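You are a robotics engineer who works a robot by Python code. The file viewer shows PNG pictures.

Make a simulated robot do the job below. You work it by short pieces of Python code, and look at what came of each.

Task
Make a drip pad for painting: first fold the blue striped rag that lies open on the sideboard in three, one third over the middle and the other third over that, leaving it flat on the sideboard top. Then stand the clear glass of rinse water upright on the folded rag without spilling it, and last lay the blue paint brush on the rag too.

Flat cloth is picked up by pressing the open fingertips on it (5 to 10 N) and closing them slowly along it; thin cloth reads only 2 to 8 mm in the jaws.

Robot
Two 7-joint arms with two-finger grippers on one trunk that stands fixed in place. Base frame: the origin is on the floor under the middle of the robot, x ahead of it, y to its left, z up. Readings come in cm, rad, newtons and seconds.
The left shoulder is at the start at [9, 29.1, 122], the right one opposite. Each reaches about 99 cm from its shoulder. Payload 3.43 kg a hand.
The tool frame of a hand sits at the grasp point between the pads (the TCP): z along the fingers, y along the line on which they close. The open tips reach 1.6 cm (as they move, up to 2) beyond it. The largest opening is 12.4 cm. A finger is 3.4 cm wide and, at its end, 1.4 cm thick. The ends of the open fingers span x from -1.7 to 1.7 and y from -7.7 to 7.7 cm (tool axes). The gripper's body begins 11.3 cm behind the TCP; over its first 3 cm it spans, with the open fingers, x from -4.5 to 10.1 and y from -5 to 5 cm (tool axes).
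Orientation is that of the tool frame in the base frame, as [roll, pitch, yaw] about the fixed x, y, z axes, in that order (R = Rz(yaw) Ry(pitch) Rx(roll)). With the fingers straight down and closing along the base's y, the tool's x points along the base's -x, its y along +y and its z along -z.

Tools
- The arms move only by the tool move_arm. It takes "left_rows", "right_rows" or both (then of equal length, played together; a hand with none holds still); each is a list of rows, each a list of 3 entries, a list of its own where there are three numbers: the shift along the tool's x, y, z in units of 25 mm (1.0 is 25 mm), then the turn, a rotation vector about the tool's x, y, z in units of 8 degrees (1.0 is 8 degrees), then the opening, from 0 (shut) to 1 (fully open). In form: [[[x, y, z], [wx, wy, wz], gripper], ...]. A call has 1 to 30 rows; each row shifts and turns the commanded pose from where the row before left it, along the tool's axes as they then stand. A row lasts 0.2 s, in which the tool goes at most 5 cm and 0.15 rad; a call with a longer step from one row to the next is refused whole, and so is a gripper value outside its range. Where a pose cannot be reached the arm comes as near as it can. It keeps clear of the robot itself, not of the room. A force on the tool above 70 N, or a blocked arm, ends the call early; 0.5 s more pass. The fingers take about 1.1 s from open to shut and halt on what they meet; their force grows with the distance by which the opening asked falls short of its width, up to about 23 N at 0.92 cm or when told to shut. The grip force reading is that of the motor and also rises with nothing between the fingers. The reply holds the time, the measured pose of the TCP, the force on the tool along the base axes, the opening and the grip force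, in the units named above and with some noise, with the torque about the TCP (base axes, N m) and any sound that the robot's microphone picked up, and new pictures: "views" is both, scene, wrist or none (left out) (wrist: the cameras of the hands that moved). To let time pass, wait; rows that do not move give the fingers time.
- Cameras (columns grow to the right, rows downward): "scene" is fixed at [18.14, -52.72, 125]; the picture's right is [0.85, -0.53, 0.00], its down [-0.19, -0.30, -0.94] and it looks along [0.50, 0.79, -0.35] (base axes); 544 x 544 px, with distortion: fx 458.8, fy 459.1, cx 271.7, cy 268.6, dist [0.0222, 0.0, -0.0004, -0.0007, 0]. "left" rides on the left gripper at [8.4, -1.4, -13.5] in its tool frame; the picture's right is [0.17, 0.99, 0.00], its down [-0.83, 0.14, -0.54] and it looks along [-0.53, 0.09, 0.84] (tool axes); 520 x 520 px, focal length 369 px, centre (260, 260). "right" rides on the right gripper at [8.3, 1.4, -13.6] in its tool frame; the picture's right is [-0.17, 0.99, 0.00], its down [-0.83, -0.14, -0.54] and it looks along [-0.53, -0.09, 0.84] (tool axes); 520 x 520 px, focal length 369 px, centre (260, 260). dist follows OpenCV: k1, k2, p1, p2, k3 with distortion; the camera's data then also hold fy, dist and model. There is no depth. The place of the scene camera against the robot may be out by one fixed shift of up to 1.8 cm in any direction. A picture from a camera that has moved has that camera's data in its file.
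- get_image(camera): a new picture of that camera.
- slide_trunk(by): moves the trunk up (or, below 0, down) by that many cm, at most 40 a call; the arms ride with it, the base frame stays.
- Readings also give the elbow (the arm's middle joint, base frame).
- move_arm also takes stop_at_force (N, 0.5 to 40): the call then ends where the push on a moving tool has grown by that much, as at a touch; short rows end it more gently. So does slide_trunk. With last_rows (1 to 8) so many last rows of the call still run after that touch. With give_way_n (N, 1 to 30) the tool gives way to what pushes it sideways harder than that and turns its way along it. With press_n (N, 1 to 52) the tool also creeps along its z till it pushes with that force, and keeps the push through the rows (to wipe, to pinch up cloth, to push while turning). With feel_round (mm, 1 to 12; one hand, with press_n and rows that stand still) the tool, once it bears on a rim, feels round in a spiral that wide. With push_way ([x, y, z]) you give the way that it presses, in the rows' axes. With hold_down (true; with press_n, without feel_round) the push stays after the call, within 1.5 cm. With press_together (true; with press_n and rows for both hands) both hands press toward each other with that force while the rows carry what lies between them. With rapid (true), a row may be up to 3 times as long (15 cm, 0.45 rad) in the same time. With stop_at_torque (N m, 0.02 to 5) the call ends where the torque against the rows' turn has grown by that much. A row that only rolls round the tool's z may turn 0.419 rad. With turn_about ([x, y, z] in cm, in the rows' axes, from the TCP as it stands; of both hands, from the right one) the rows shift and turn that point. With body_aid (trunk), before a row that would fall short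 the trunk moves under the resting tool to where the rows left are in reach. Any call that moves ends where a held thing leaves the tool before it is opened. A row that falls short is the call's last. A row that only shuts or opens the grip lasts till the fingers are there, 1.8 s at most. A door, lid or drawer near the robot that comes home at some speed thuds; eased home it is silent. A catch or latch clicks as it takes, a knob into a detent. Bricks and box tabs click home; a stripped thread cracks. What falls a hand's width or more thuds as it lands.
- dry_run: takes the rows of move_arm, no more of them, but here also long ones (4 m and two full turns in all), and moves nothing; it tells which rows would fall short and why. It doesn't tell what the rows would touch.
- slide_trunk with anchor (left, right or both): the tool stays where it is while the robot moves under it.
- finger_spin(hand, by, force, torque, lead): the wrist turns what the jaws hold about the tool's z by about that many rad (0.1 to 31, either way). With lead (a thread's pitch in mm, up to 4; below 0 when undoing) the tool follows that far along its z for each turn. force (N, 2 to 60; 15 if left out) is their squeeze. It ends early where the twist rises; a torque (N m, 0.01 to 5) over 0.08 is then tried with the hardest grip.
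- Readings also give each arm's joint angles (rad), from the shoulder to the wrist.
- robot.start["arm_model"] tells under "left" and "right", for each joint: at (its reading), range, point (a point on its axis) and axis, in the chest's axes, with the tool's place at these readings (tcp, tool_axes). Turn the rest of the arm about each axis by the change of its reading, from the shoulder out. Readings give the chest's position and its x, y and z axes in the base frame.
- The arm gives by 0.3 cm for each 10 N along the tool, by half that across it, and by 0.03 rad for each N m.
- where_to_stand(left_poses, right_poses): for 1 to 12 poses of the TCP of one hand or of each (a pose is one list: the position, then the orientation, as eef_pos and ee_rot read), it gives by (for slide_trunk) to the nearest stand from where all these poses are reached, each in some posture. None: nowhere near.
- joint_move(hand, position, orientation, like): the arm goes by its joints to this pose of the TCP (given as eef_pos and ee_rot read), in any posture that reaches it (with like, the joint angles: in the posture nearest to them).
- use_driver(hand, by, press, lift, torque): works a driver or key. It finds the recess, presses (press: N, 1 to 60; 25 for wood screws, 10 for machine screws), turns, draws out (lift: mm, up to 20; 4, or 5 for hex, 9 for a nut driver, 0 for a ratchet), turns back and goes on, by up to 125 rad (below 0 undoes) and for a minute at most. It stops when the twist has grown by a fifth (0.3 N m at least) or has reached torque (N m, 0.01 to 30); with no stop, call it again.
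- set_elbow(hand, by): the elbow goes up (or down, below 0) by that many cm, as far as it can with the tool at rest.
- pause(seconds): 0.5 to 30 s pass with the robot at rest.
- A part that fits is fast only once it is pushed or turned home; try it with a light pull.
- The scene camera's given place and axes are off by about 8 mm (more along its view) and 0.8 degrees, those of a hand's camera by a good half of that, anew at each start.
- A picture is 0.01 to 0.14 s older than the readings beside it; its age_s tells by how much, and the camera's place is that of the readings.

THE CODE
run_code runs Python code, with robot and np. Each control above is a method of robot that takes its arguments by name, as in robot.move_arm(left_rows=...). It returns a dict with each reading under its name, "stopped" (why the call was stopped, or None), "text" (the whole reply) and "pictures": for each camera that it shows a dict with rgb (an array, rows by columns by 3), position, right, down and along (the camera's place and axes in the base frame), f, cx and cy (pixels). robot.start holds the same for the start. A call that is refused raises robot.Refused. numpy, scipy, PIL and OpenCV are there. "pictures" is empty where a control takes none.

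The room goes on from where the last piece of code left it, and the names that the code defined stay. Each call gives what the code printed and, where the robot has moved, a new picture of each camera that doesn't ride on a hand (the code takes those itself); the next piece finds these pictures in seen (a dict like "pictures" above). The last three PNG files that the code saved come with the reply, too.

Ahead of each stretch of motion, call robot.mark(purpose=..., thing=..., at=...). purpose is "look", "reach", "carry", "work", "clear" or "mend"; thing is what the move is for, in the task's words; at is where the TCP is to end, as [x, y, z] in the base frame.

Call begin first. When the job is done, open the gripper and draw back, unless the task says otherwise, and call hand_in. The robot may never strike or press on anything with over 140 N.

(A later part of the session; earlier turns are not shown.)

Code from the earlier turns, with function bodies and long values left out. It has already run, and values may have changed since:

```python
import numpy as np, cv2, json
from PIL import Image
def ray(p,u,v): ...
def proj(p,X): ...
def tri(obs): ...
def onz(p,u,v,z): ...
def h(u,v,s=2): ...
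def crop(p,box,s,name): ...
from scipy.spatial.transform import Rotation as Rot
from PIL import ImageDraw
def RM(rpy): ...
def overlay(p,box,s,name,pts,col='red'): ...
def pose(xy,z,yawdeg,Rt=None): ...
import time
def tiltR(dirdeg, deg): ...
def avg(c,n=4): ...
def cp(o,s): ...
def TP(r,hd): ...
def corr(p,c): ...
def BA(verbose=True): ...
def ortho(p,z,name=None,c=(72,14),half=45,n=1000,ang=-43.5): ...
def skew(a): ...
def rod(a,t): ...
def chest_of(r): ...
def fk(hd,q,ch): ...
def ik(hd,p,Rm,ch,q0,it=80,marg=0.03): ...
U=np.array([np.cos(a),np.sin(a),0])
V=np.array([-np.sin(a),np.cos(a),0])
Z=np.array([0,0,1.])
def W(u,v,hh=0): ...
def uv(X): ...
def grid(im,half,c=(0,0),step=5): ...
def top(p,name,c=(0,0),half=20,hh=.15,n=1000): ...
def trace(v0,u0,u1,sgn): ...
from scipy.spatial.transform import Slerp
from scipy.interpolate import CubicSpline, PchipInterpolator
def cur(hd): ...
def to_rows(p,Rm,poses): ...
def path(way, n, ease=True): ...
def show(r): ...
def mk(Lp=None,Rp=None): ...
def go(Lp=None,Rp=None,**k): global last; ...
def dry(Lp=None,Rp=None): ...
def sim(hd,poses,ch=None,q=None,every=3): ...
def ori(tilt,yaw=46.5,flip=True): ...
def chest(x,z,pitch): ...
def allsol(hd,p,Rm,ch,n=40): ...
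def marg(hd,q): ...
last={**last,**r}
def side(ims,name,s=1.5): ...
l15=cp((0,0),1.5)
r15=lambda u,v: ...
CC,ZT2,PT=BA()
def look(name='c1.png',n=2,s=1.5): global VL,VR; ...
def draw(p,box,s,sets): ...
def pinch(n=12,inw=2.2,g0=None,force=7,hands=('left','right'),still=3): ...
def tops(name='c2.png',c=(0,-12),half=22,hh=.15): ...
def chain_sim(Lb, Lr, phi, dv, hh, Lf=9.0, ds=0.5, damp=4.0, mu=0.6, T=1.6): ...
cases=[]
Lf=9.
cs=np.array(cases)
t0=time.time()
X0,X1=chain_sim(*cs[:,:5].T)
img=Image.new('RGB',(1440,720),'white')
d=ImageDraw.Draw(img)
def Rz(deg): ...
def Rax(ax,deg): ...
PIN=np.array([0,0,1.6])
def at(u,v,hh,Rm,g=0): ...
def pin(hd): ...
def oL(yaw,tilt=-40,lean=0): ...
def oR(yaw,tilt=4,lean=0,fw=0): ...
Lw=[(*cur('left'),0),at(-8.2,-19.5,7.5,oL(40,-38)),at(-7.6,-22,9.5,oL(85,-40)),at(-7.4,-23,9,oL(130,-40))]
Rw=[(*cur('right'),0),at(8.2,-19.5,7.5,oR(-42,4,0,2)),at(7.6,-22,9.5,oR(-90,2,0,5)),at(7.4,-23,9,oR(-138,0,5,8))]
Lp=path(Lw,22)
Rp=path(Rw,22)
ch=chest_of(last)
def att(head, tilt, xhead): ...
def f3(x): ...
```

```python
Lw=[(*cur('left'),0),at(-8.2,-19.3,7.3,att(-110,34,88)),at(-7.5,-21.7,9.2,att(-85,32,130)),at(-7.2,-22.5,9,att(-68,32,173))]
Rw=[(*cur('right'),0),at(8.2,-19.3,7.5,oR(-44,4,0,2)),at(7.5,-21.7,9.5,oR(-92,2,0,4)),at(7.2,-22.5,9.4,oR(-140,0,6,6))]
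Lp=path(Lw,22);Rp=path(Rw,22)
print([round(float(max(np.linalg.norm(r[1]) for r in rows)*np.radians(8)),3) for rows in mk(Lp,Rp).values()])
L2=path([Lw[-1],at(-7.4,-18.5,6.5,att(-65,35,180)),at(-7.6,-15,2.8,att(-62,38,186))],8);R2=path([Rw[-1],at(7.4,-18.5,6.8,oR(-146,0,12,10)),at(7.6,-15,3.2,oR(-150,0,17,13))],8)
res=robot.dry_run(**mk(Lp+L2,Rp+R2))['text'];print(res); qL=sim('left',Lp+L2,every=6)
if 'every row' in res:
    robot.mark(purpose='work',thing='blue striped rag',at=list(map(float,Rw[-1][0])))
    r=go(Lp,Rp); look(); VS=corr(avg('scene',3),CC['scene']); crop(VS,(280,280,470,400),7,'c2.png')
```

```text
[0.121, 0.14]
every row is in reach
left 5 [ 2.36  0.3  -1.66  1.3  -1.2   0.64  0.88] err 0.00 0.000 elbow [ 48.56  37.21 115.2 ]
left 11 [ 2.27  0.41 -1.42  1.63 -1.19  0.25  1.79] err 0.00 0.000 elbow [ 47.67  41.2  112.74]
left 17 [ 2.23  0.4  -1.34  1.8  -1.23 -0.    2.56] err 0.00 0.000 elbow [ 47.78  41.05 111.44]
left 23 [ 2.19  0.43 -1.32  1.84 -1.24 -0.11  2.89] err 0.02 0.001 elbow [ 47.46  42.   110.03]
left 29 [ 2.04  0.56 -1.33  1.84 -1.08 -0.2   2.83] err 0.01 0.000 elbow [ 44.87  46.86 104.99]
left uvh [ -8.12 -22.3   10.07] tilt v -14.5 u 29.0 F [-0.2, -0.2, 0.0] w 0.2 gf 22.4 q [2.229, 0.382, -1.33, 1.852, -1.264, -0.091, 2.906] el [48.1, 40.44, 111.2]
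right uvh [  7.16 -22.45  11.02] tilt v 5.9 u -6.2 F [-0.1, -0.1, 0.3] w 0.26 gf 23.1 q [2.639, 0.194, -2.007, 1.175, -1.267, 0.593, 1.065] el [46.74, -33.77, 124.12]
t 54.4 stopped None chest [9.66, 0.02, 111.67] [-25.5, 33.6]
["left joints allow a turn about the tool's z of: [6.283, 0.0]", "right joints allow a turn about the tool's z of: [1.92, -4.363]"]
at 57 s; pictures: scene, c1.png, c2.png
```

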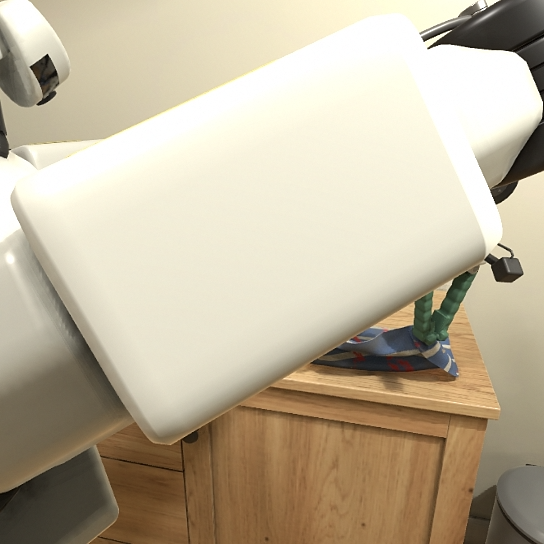

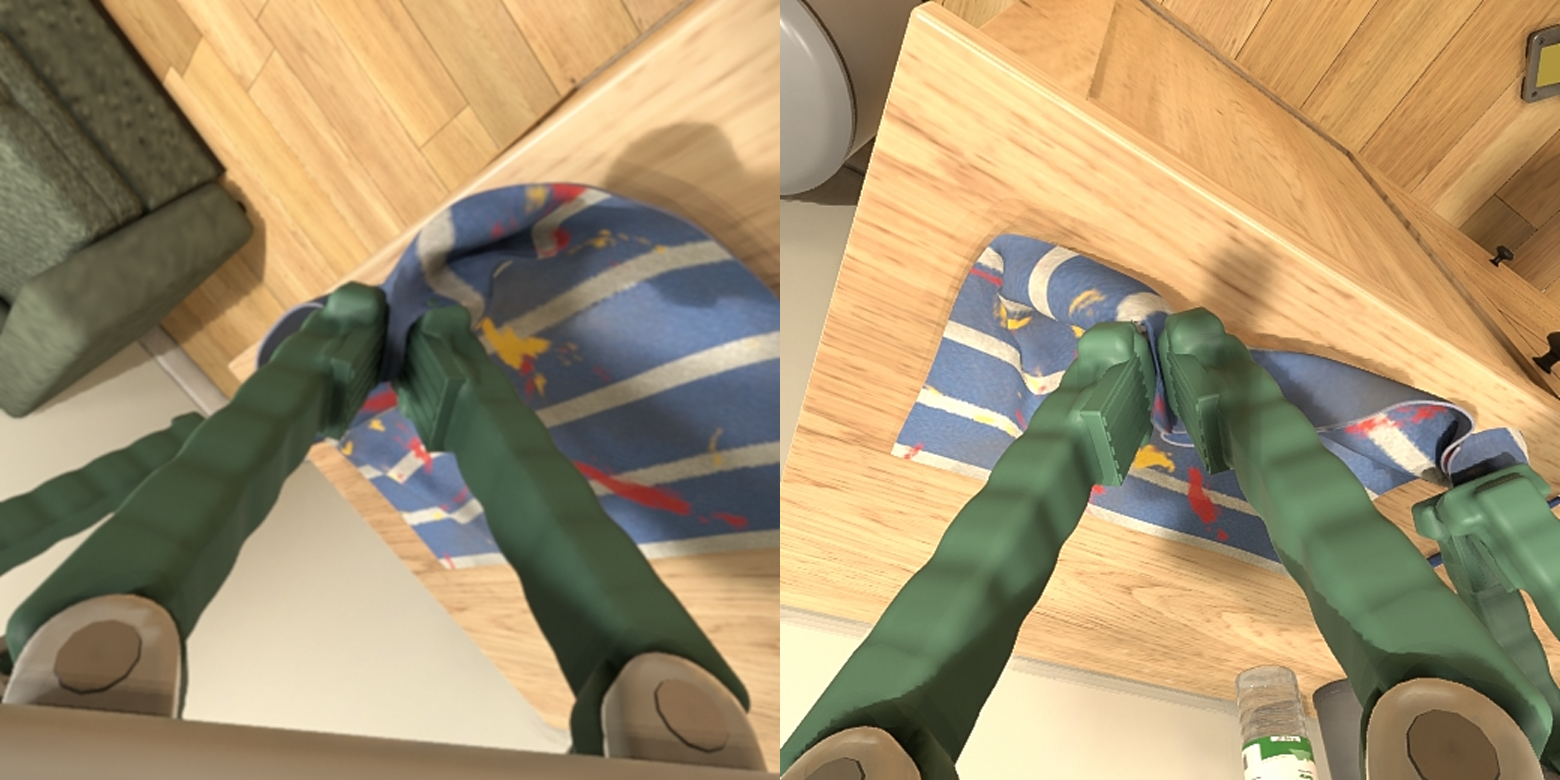

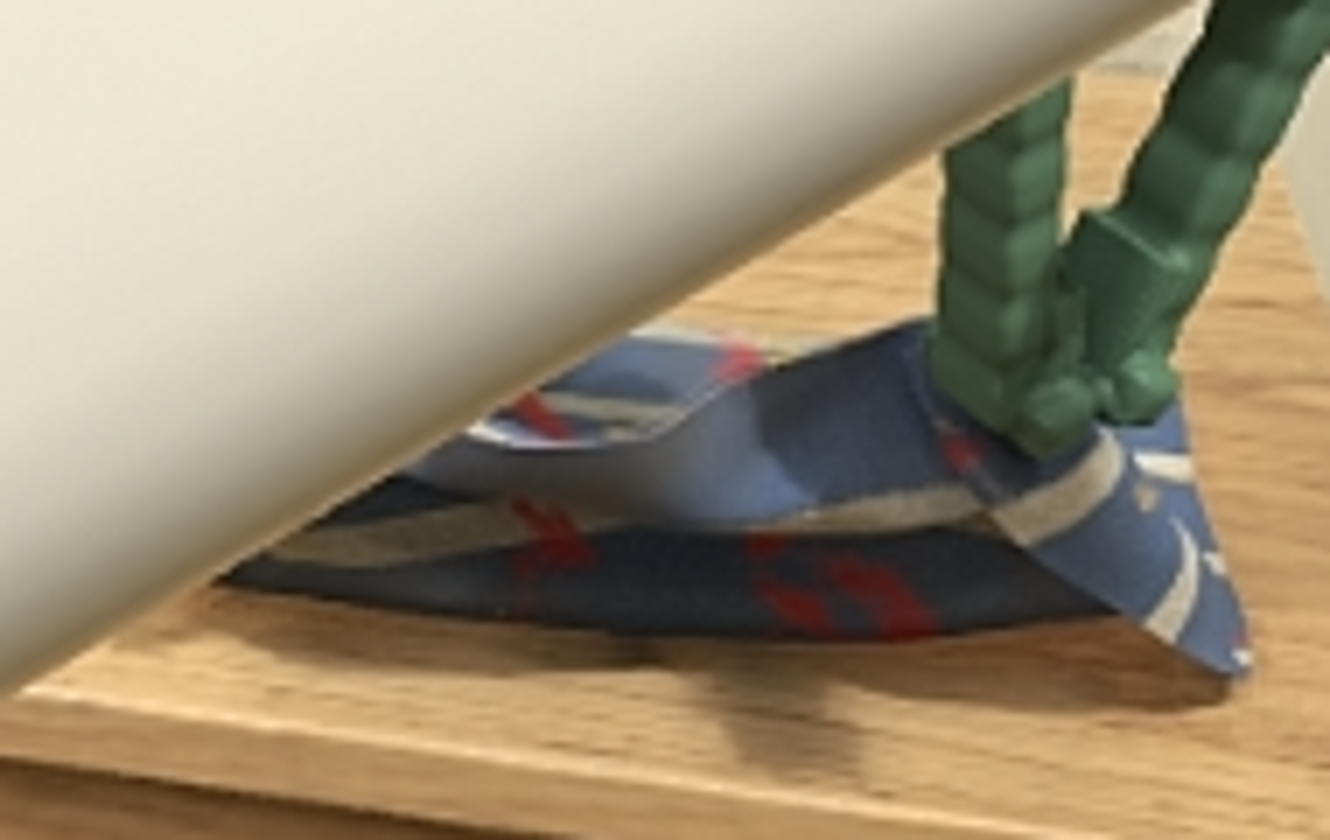

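```python
tops('c1.png',c=(0,-14),half=20)
crop(VR,(250,190,520,370),5,'c2.png')
for nm,a,b in[('red streak end',(690,514),(1208,522)),('red dot',(733,520),(1222,535)),('red C',(447,563),(912,452))]:
    X,e=tri([(VL,*l15(*a)),(VR,*r15(*b))]); print(nm,uv(X),e)
s7b=cp((280,280),7)
for nm,a,b in[('red s1',(545,530),(1395,420))]:
    X,e=tri([(VS,*s7b(*a)),(VR,*r15(*b))]); print(nm,uv(X),e)
def onv(p,u_,v_,vv):
    o,d=ray(p,u_,v_); t=(vv-uv(o)[1])/(d@V); return uv(o+t*d)
for q_ in[(470,430),(540,445),(650,437),(740,375),(915,322),(700,635),(1240,675),(500,535),(800,520)]: print(q_,onv(VS,*s7b(*q_),-22),onv(VS,*s7b(*q_),-24))
```

```text
red streak end [-6.86 -5.46 -0.07] [0.0, 0.0]
red dot [-8.56 -4.77 -0.02] [0.05, 0.05]
red C [12.79 -3.36  0.33] [0.08, 0.08]
red s1 [ -3.7  -23.14   5.92] [0.81, 0.81]
(470, 430) [ -5.18 -22.     6.82] [ -5.14 -24.     7.94]
(540, 445) [ -3.57 -22.     6.63] [ -3.57 -24.     7.76]
(650, 437) [ -1.13 -22.     7.16] [ -1.2  -24.     8.28]
(740, 375) [  0.7 -22.    9. ] [  0.57 -24.    10.05]
(915, 322) [  4.31 -22.    10.77] [  4.07 -24.    11.78]
(700, 635) [  0.44 -22.     2.11] [  0.32 -24.     3.38]
(1240, 675) [ 12.22 -22.     2.83] [ 11.74 -24.     4.07]
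(500, 535) [ -4.31 -22.     4.14] [ -4.29 -24.     5.34]
(800, 520) [  2.37 -22.     5.46] [  2.19 -24.     6.63]
at 57 s; pictures: c1.png, c2.png
```

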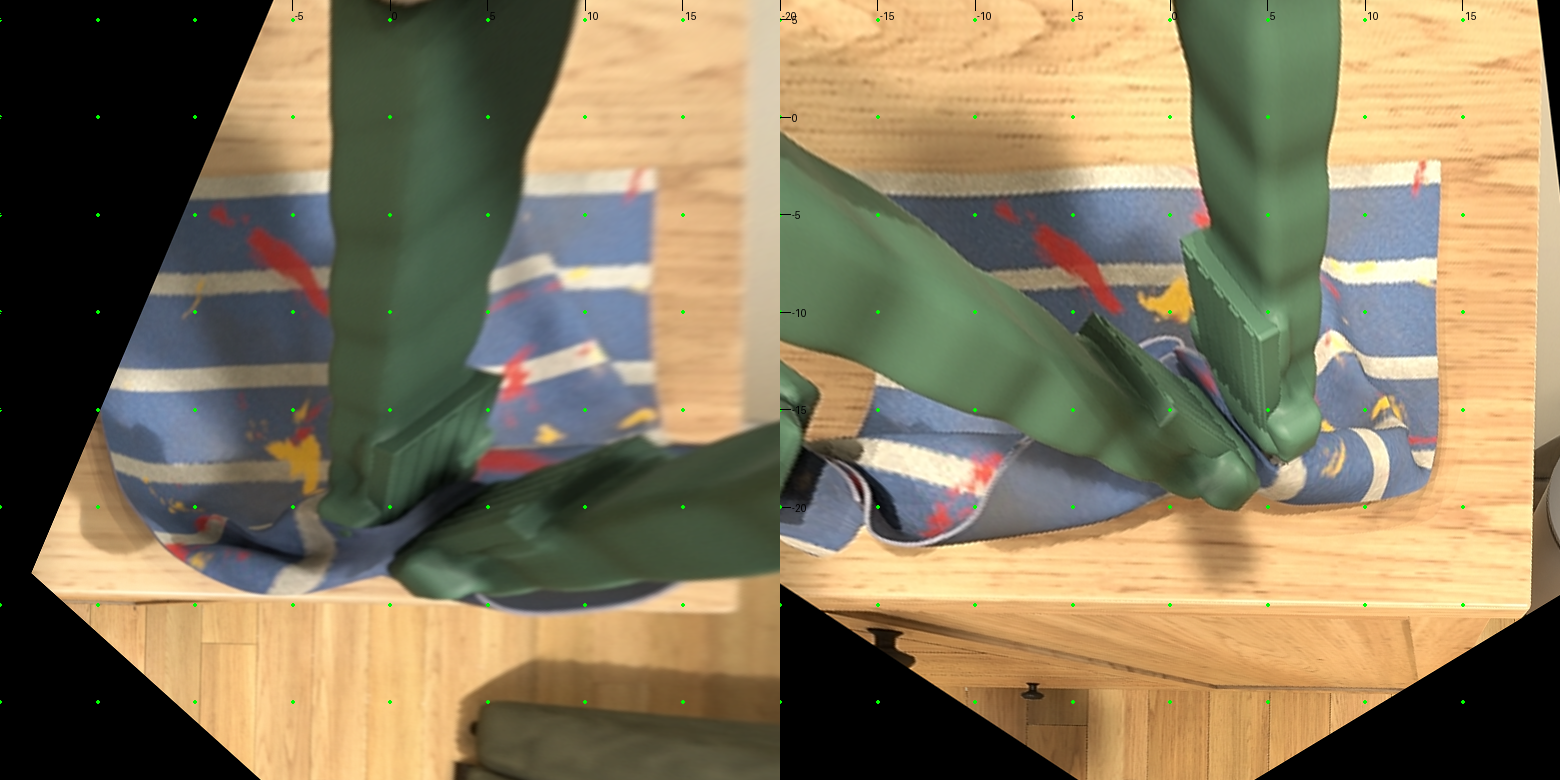

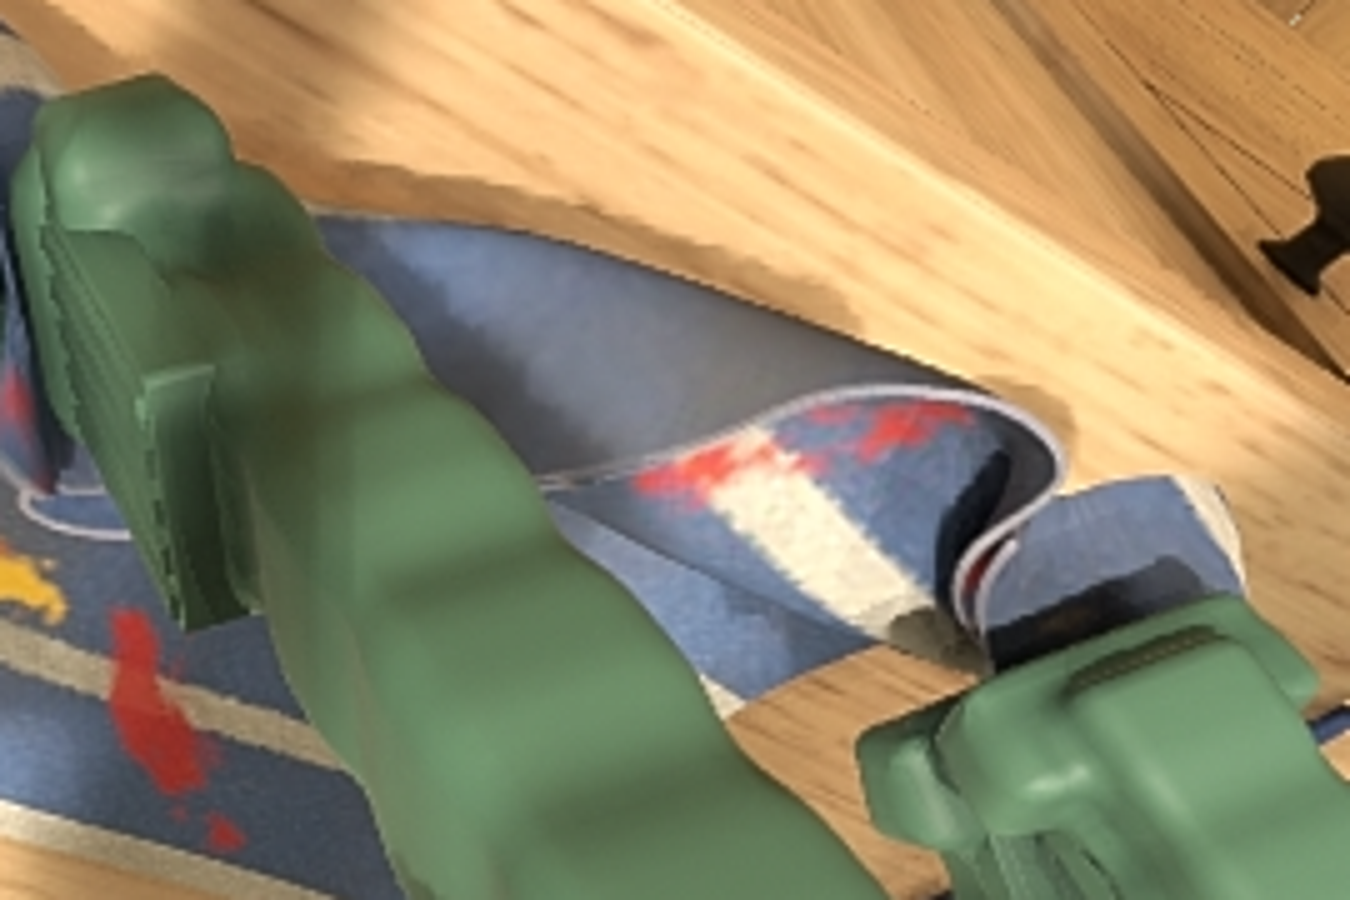

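```python
Lw=[(*cur('left'),0),at(-8.0,-22,6.6,att(-67,32,175)),at(-8.2,-18.3,5.3,att(-65,33,180)),at(-8.3,-14.6,2.3,att(-62,34,186))]
Rw=[(*cur('right'),0),at(7.9,-22,7.0,oR(-143,0,7,7)),at(8.1,-18.3,5.7,oR(-147,0,12,10)),at(8.2,-14.8,2.8,oR(-152,0,15,14))]
Lp=path(Lw,14);Rp=path(Rw,14)
res=robot.dry_run(**mk(Lp,Rp))['text'];print(res)
if 'every row' in res:
    robot.mark(purpose='work',thing='blue striped rag',at=list(map(float,Rw[-1][0])))
    r=go(Lp,Rp); look(); VS=corr(avg('scene',3),CC['scene']); crop(VS,(280,290,470,390),8,'c2.png'); tops('c3.png',c=(0,-14),half=20)
```

```text
every row is in reach
left uvh [ -8.99 -14.39   3.82] tilt v -12.1 u 31.7 F [0.0, -0.1, -0.2] w 0.2 gf 23.3 q [2.091, 0.531, -1.353, 1.805, -1.154, -0.169, 2.866] el [45.83, 45.72, 106.36]
right uvh [  8.6  -15.37   4.2 ] tilt v 13.8 u -15.1 F [-0.5, 0.8, 0.2] w 0.26 gf 22.7 q [2.424, 0.07, -2.025, 0.759, -1.138, 0.73, 1.068] el [49.12, -28.93, 116.68]
t 64.2 stopped None chest [9.53, -0.12, 111.78] [-25.5, 33.6]
["left joints allow a turn about the tool's z of: [6.283, -0.175]", "right joints allow a turn about the tool's z of: [2.269, -4.712]"]
at 67 s; pictures: scene, c1.png, c2.png, c3.png
```

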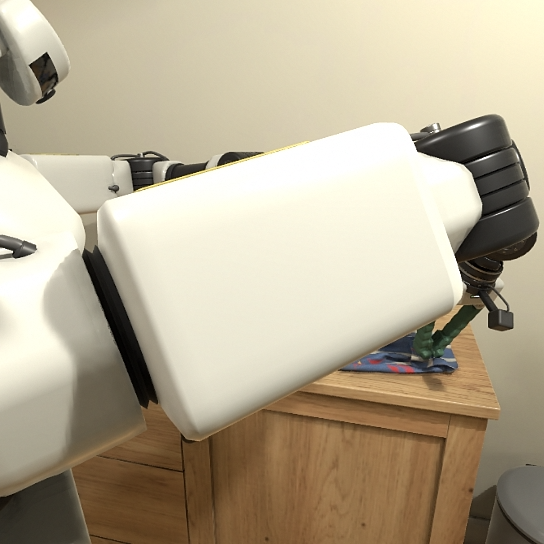

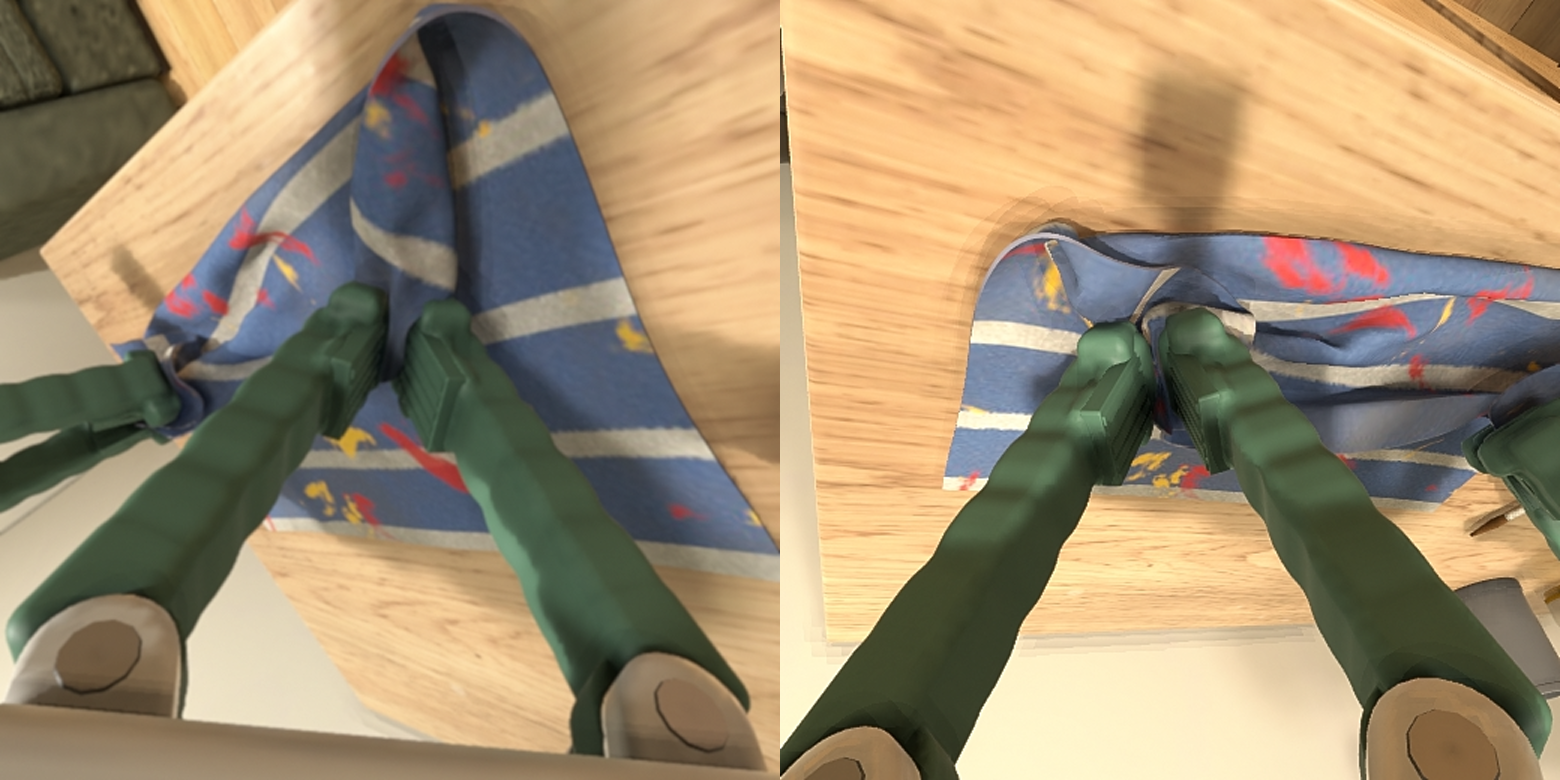

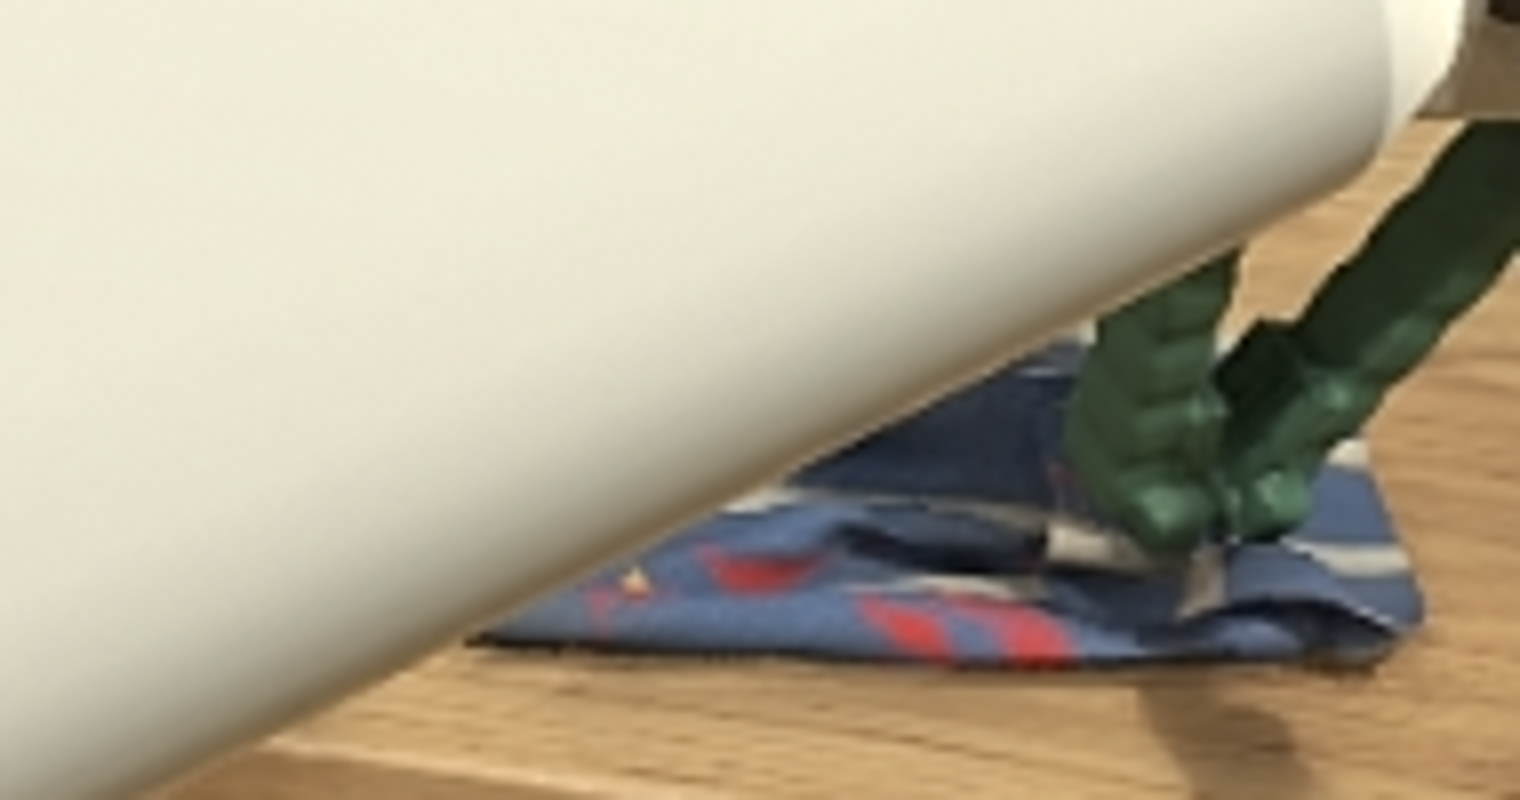

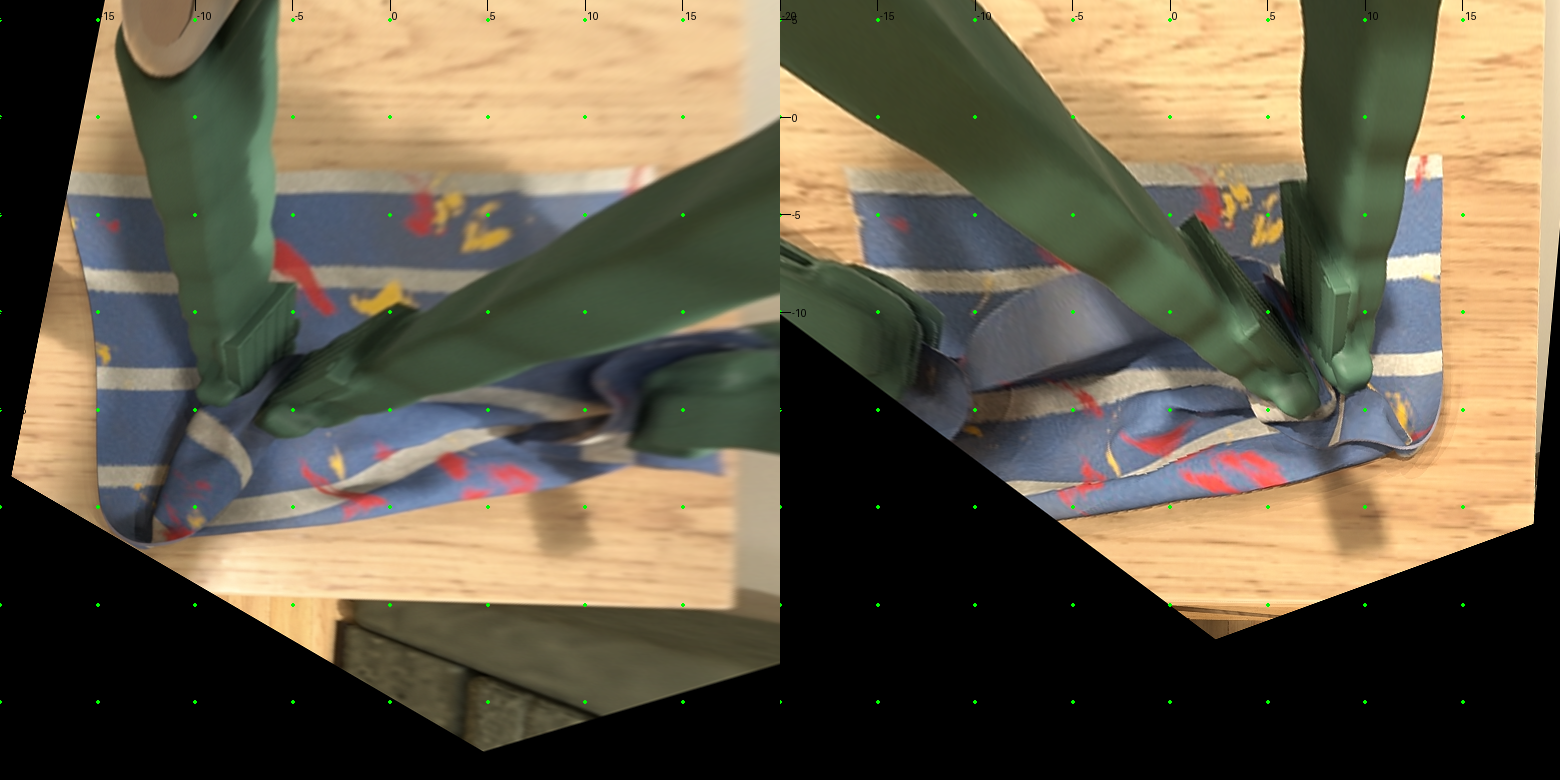

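```python
Lw=[(*cur('left'),0),at(-7.8,-14.3,7.3,att(-80,27,140)),at(-8,-13.3,10.3,att(-100,15,92)),at(-8.4,-12,6.5,ori(-5)),at(-8.5,-15.5,3.8,ori(0)),at(-8.5,-21.8,3.2,ori(0))]
Rw=[(*cur('right'),0),at(7.8,-14.3,7.5,oR(-105,5,10,16)),at(8,-13.3,10.5,oR(-55,12,4,14)),at(8.3,-11.3,6.7,ori(27)),at(8.4,-14.5,4.2,ori(37)),at(8.4,-20.0,3.9,ori(42))]
def path2(Lw,Rw,n,ease=True):  # both hands pass their waypoints at the same time
    ds=[]
    for way in(Lw,Rw):
        ps=np.array([w[0] for w in way]);Rs=Rot.from_matrix([w[1] for w in way])
        ds.append(np.maximum(np.linalg.norm(np.diff(ps,axis=0),axis=1),12*(Rs[:-1].inv()*Rs[1:]).magnitude())+1e-3)
    d=np.maximum(*ds); s=np.r_[0,np.cumsum(d)]/d.sum(); t=np.arange(1,n+1)/n
    if ease: t=.8*t+.2*(1-np.cos(np.pi*t))/2
    t=np.clip(t,0,s[-1]); out=[]
    for way in(Lw,Rw):
        ps=np.array([w[0] for w in way]);Rs=Rot.from_matrix([w[1] for w in way]);gs=np.array([w[2] for w in way])
        out.append(list(zip(PchipInterpolator(s,ps)(t),Slerp(s,Rs)(t).as_matrix(),np.interp(t,s,gs))))
    return out
def steps(Lp=None,Rp=None): return [(round(float(max(np.linalg.norm(r[0]) for r in rows)*2.5),2),round(float(max(np.linalg.norm(r[1]) for r in rows)*np.radians(8)),3)) for rows in mk(Lp,Rp).values()]
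Lp,Rp=path2(Lw,Rw,30); print(steps(Lp,Rp))
res=robot.dry_run(**mk(Lp,Rp))['text'];print(res)
def lookall(c=(0,-14)):
    global VS
    look(); VS=corr(avg('scene',3),CC['scene']); crop(VS,(275,295,475,400),7,'c2.png'); tops('c3.png',c=c,half=20)
if 'every row' in res:
    robot.mark(purpose='mend',thing='blue striped rag',at=list(map(float,Rw[-1][0])))
    r=go(Lp,Rp); lookall()
```

```text
[(1.76, 0.126), (1.69, 0.134)]
every row is in reach
left uvh [ -8.6 -21.5   4.7] tilt v -0.0 u -0.0 F [0.2, -0.3, -0.5] w 0.24 gf 22.5 q [2.616, -0.065, -1.977, 1.422, -1.199, 0.445, 0.737] el [47.09, 23.4, 123.95]
right uvh [  8.41 -20.99   5.2 ] tilt v 41.9 u 0.1 F [-0.2, 0.2, 0.0] w 0.26 gf 22.9 q [2.524, 0.628, -2.082, 1.792, -0.506, -0.091, -1.216] el [42.91, -49.36, 118.81]
t 77.4 stopped None chest [9.57, 0.01, 111.84] [-25.5, 33.6]
["left joints allow a turn about the tool's z of: [0.175, -2.269]", "right joints allow a turn about the tool's z of: [4.538, -1.92]"]
at 80 s; pictures: scene, c1.png, c2.png, c3.png
```

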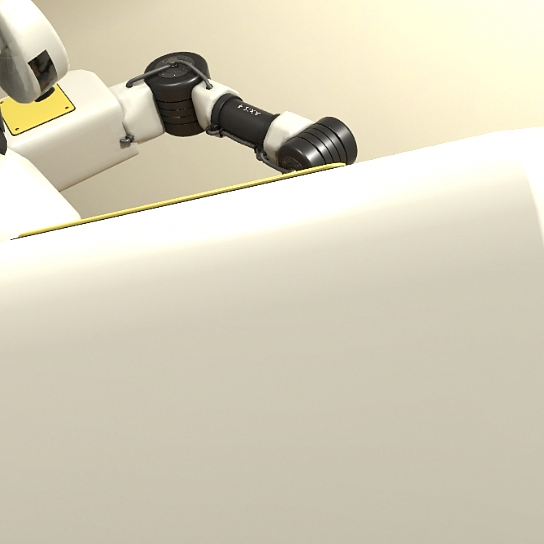

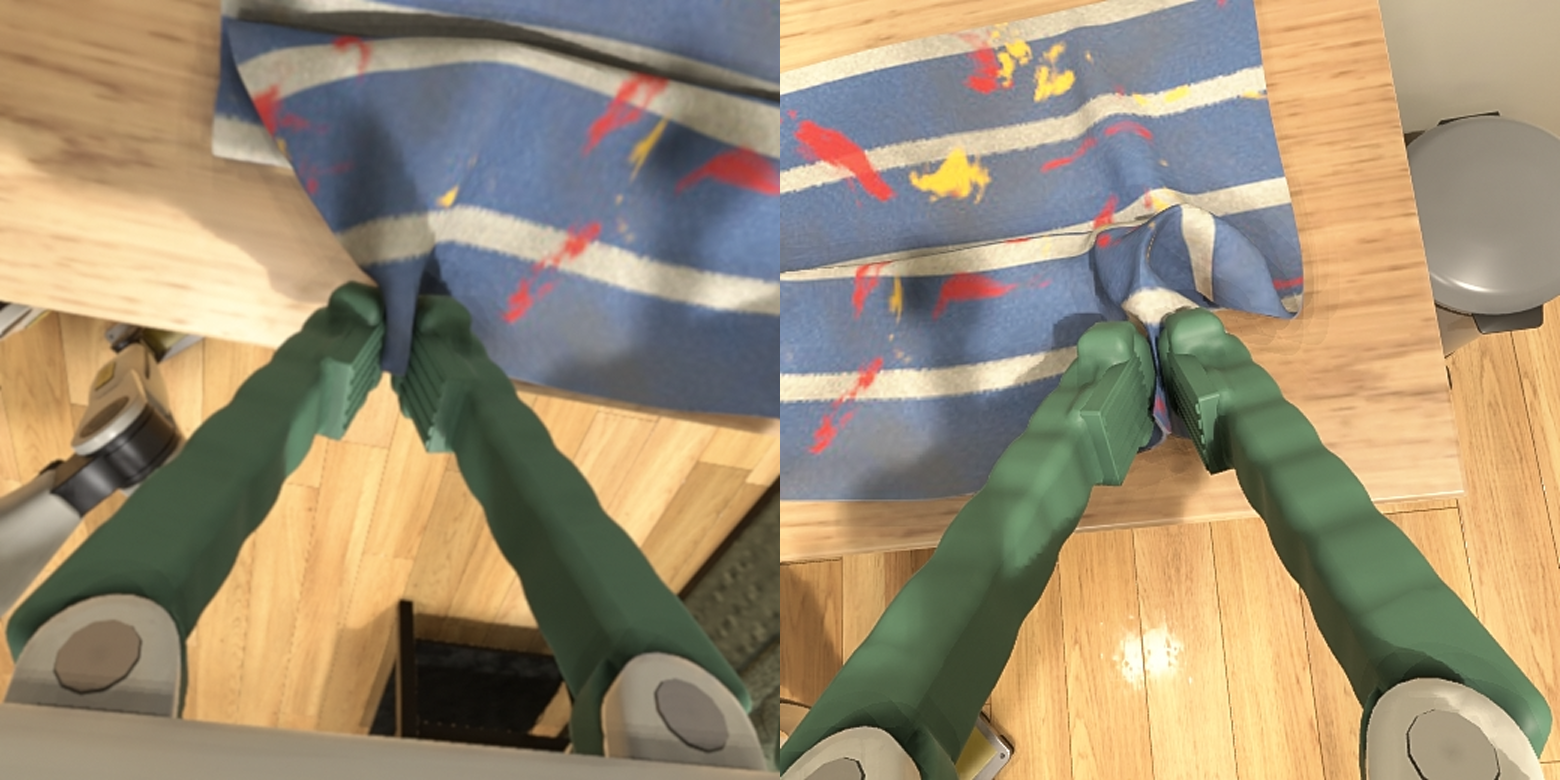

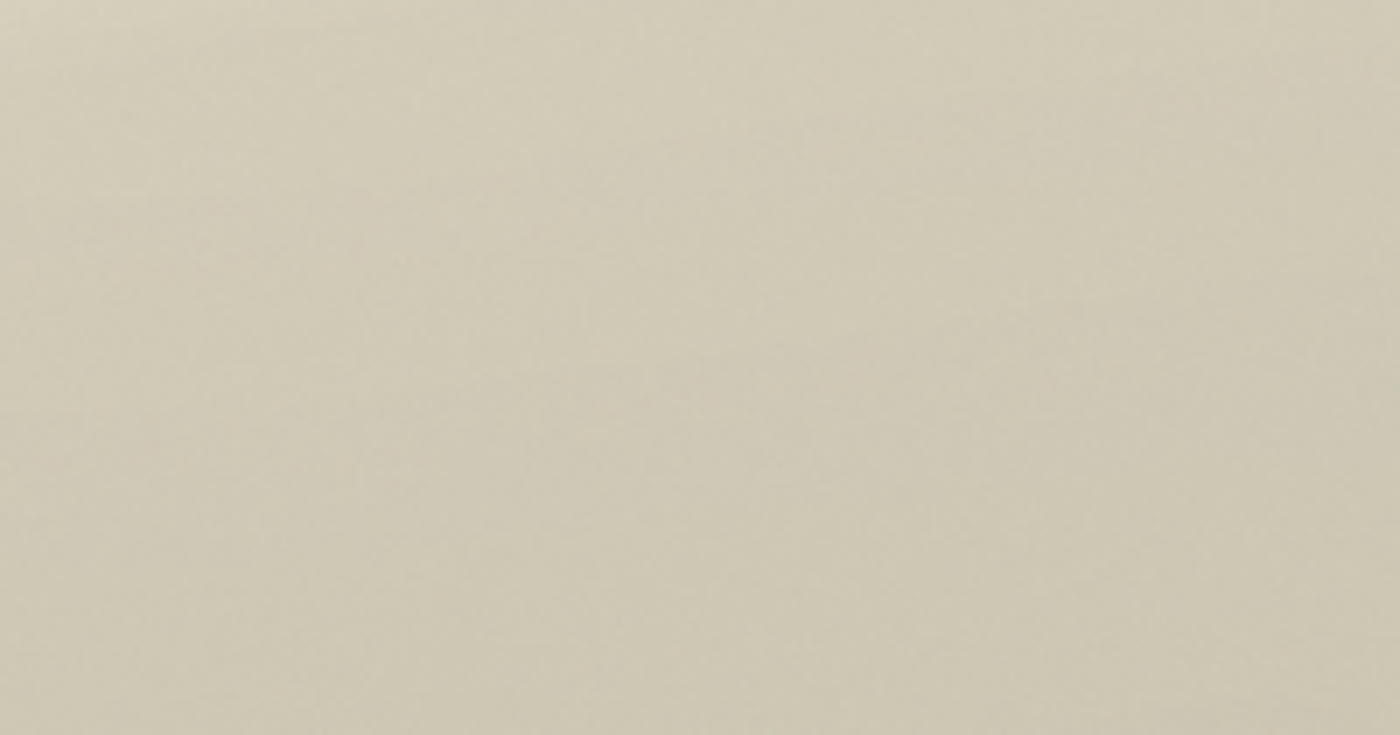

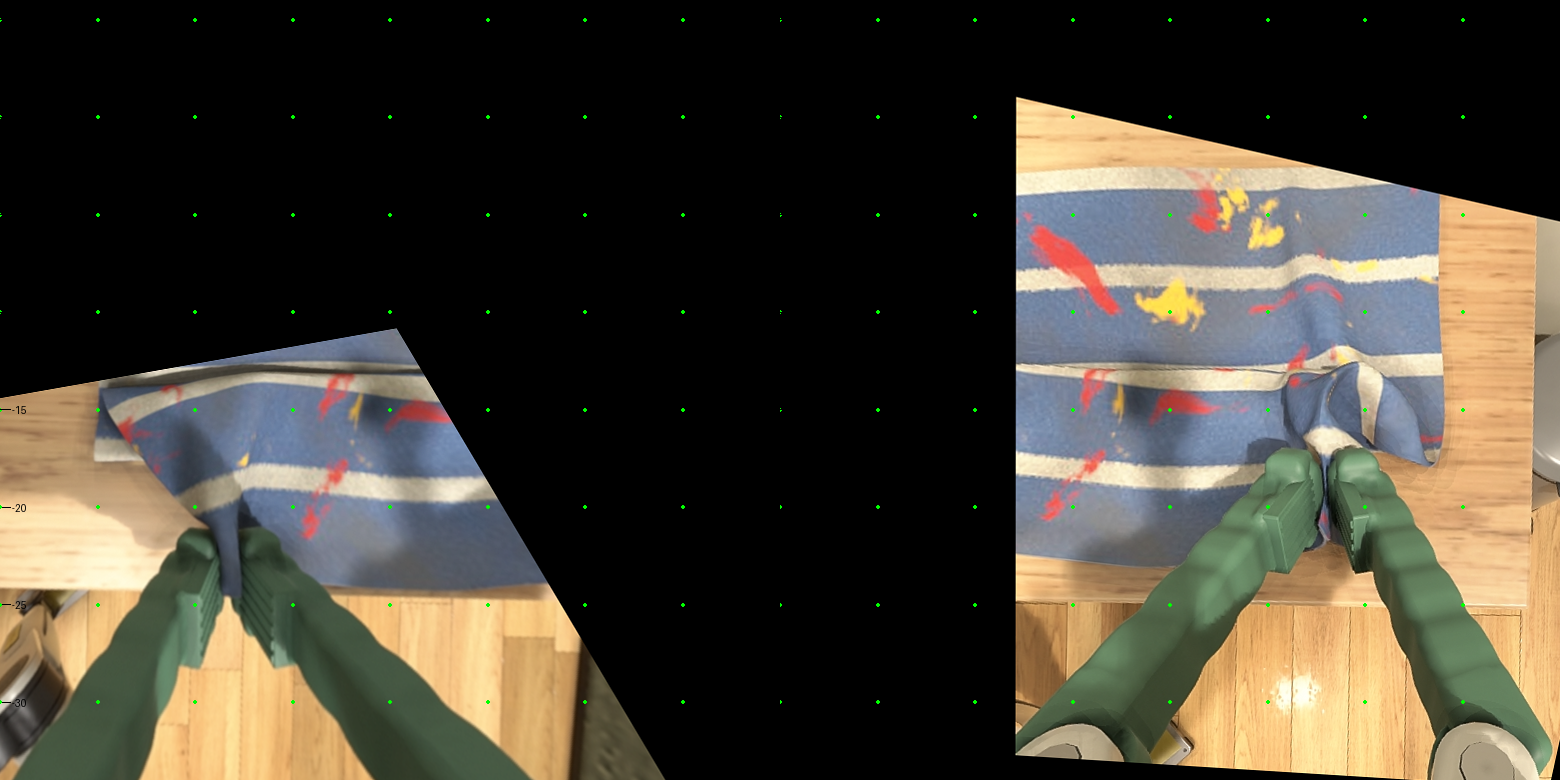

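```python
VL,VR=corr(avg('left',5),CC['left']),corr(avg('right',5),CC['right'])
def zoom(p,box,s,gamma=.7):
    im=(255*(p['rgb'][box[1]:box[3],box[0]:box[2]]/255.)**gamma).astype('u1'); return cv2.resize(im,None,fx=s,fy=s,interpolation=cv2.INTER_CUBIC)
side([zoom(VL,(190,130,340,310),5),zoom(VR,(190,130,350,310),5)],'c1.png',1)
```

```text
at 86 s; pictures: c1.png
```

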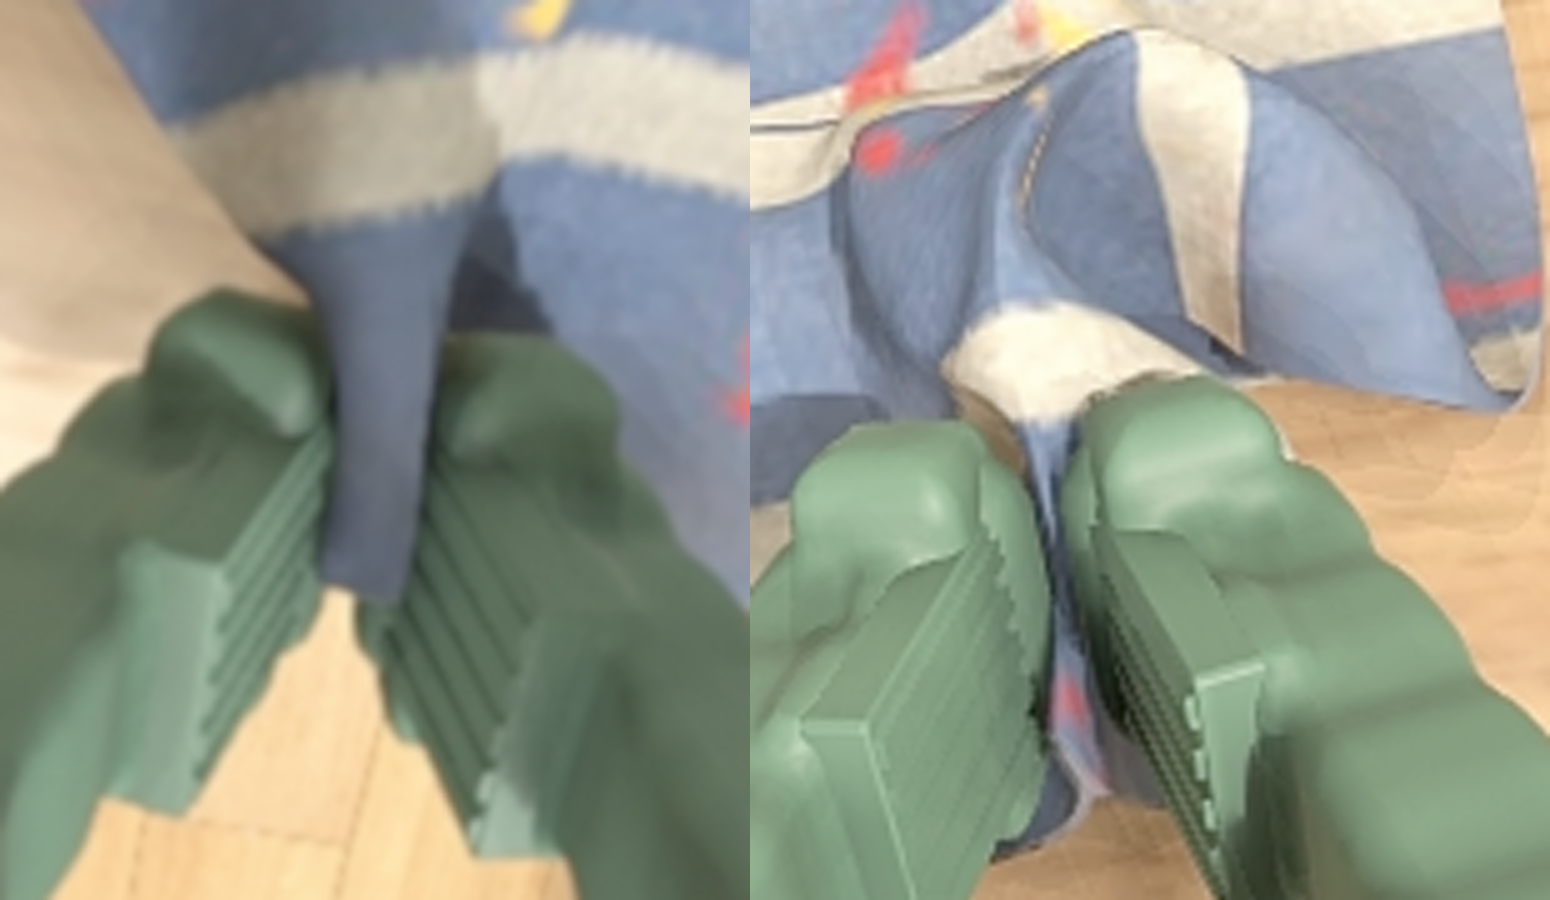

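```python
robot.mark(purpose='mend',thing='blue striped rag',at=list(map(float,W(11,-21.7,2.7))))
Lp,Rp=path2([(*cur('left'),0),(W(-8.2,-21.9,3.6),ori(0),0),(W(-7.2,-22.1,2.2),ori(0),0)],[(*cur('right'),0),(W(8.1,-21.4,4.1),ori(42),0),(W(7.4,-21.6,2.65),ori(42),0)],6)
go(Lp,Rp); look('c2.png')
n=10;G=5/12.4
def spread(hd,sg,du):
    p,Rm=cur(hd); return [(p,Rm,0)]*2+[(p+sg*U*du*i/n+Z*.33*min(1,1.3*i/n),Rm,G*i/n) for i in range(1,n+1)]+[(p+sg*U*du+Z*.33,Rm,G)]
r=go(spread('left',-1,3.7),spread('right',1,3.5),press_n=3.5)
look(); tops('c3.png',c=(0,-14),half=20)
```

```text
left uvh [ -7.05 -22.24   2.35] tilt v -0.0 u -0.1 F [0.9, 0.5, 0.3] w 0.24 gf 22.5 q [2.513, -0.094, -1.887, 1.318, -1.309, 0.356, 0.658] el [47.87, 22.19, 119.57]
right uvh [  7.63 -21.59   2.44] tilt v 42.0 u -0.3 F [-0.8, -0.6, 0.3] w 0.26 gf 22.5 q [2.494, 0.637, -2.094, 1.82, -0.475, -0.133, -1.239] el [42.82, -49.85, 117.36]
t 88.3 stopped None chest [9.73, -0.05, 111.48] [-25.5, 33.6]
["left joints allow a turn about the tool's z of: [0.0, -2.269]", "right joints allow a turn about the tool's z of: [4.538, -1.92]"]
left uvh [-10.79 -22.11   2.19] tilt v 0.2 u 0.3 F [1.7, -1.8, 3.4] w 5.01 gf 1.1 q [2.512, 0.0, -1.847, 1.506, -1.314, 0.291, 0.744] el [48.9, 26.23, 119.93]
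right uvh [ 10.8  -21.16   2.62] tilt v 42.3 u -0.3 F [-1.5, 2.6, 3.8] w 5.01 gf 0.1 q [2.477, 0.646, -2.093, 1.724, -0.459, -0.054, -1.306] el [42.9, -50.06, 116.52]
t 93.4 stopped None chest [9.55, -0.03, 111.41] [-25.5, 33.6]
["left joints allow a turn about the tool's z of: [1.745, -2.269]", "right joints allow a turn about the tool's z of: [4.712, -1.92]"]
at 93 s; pictures: scene, c2.png, c1.png, c3.png
```

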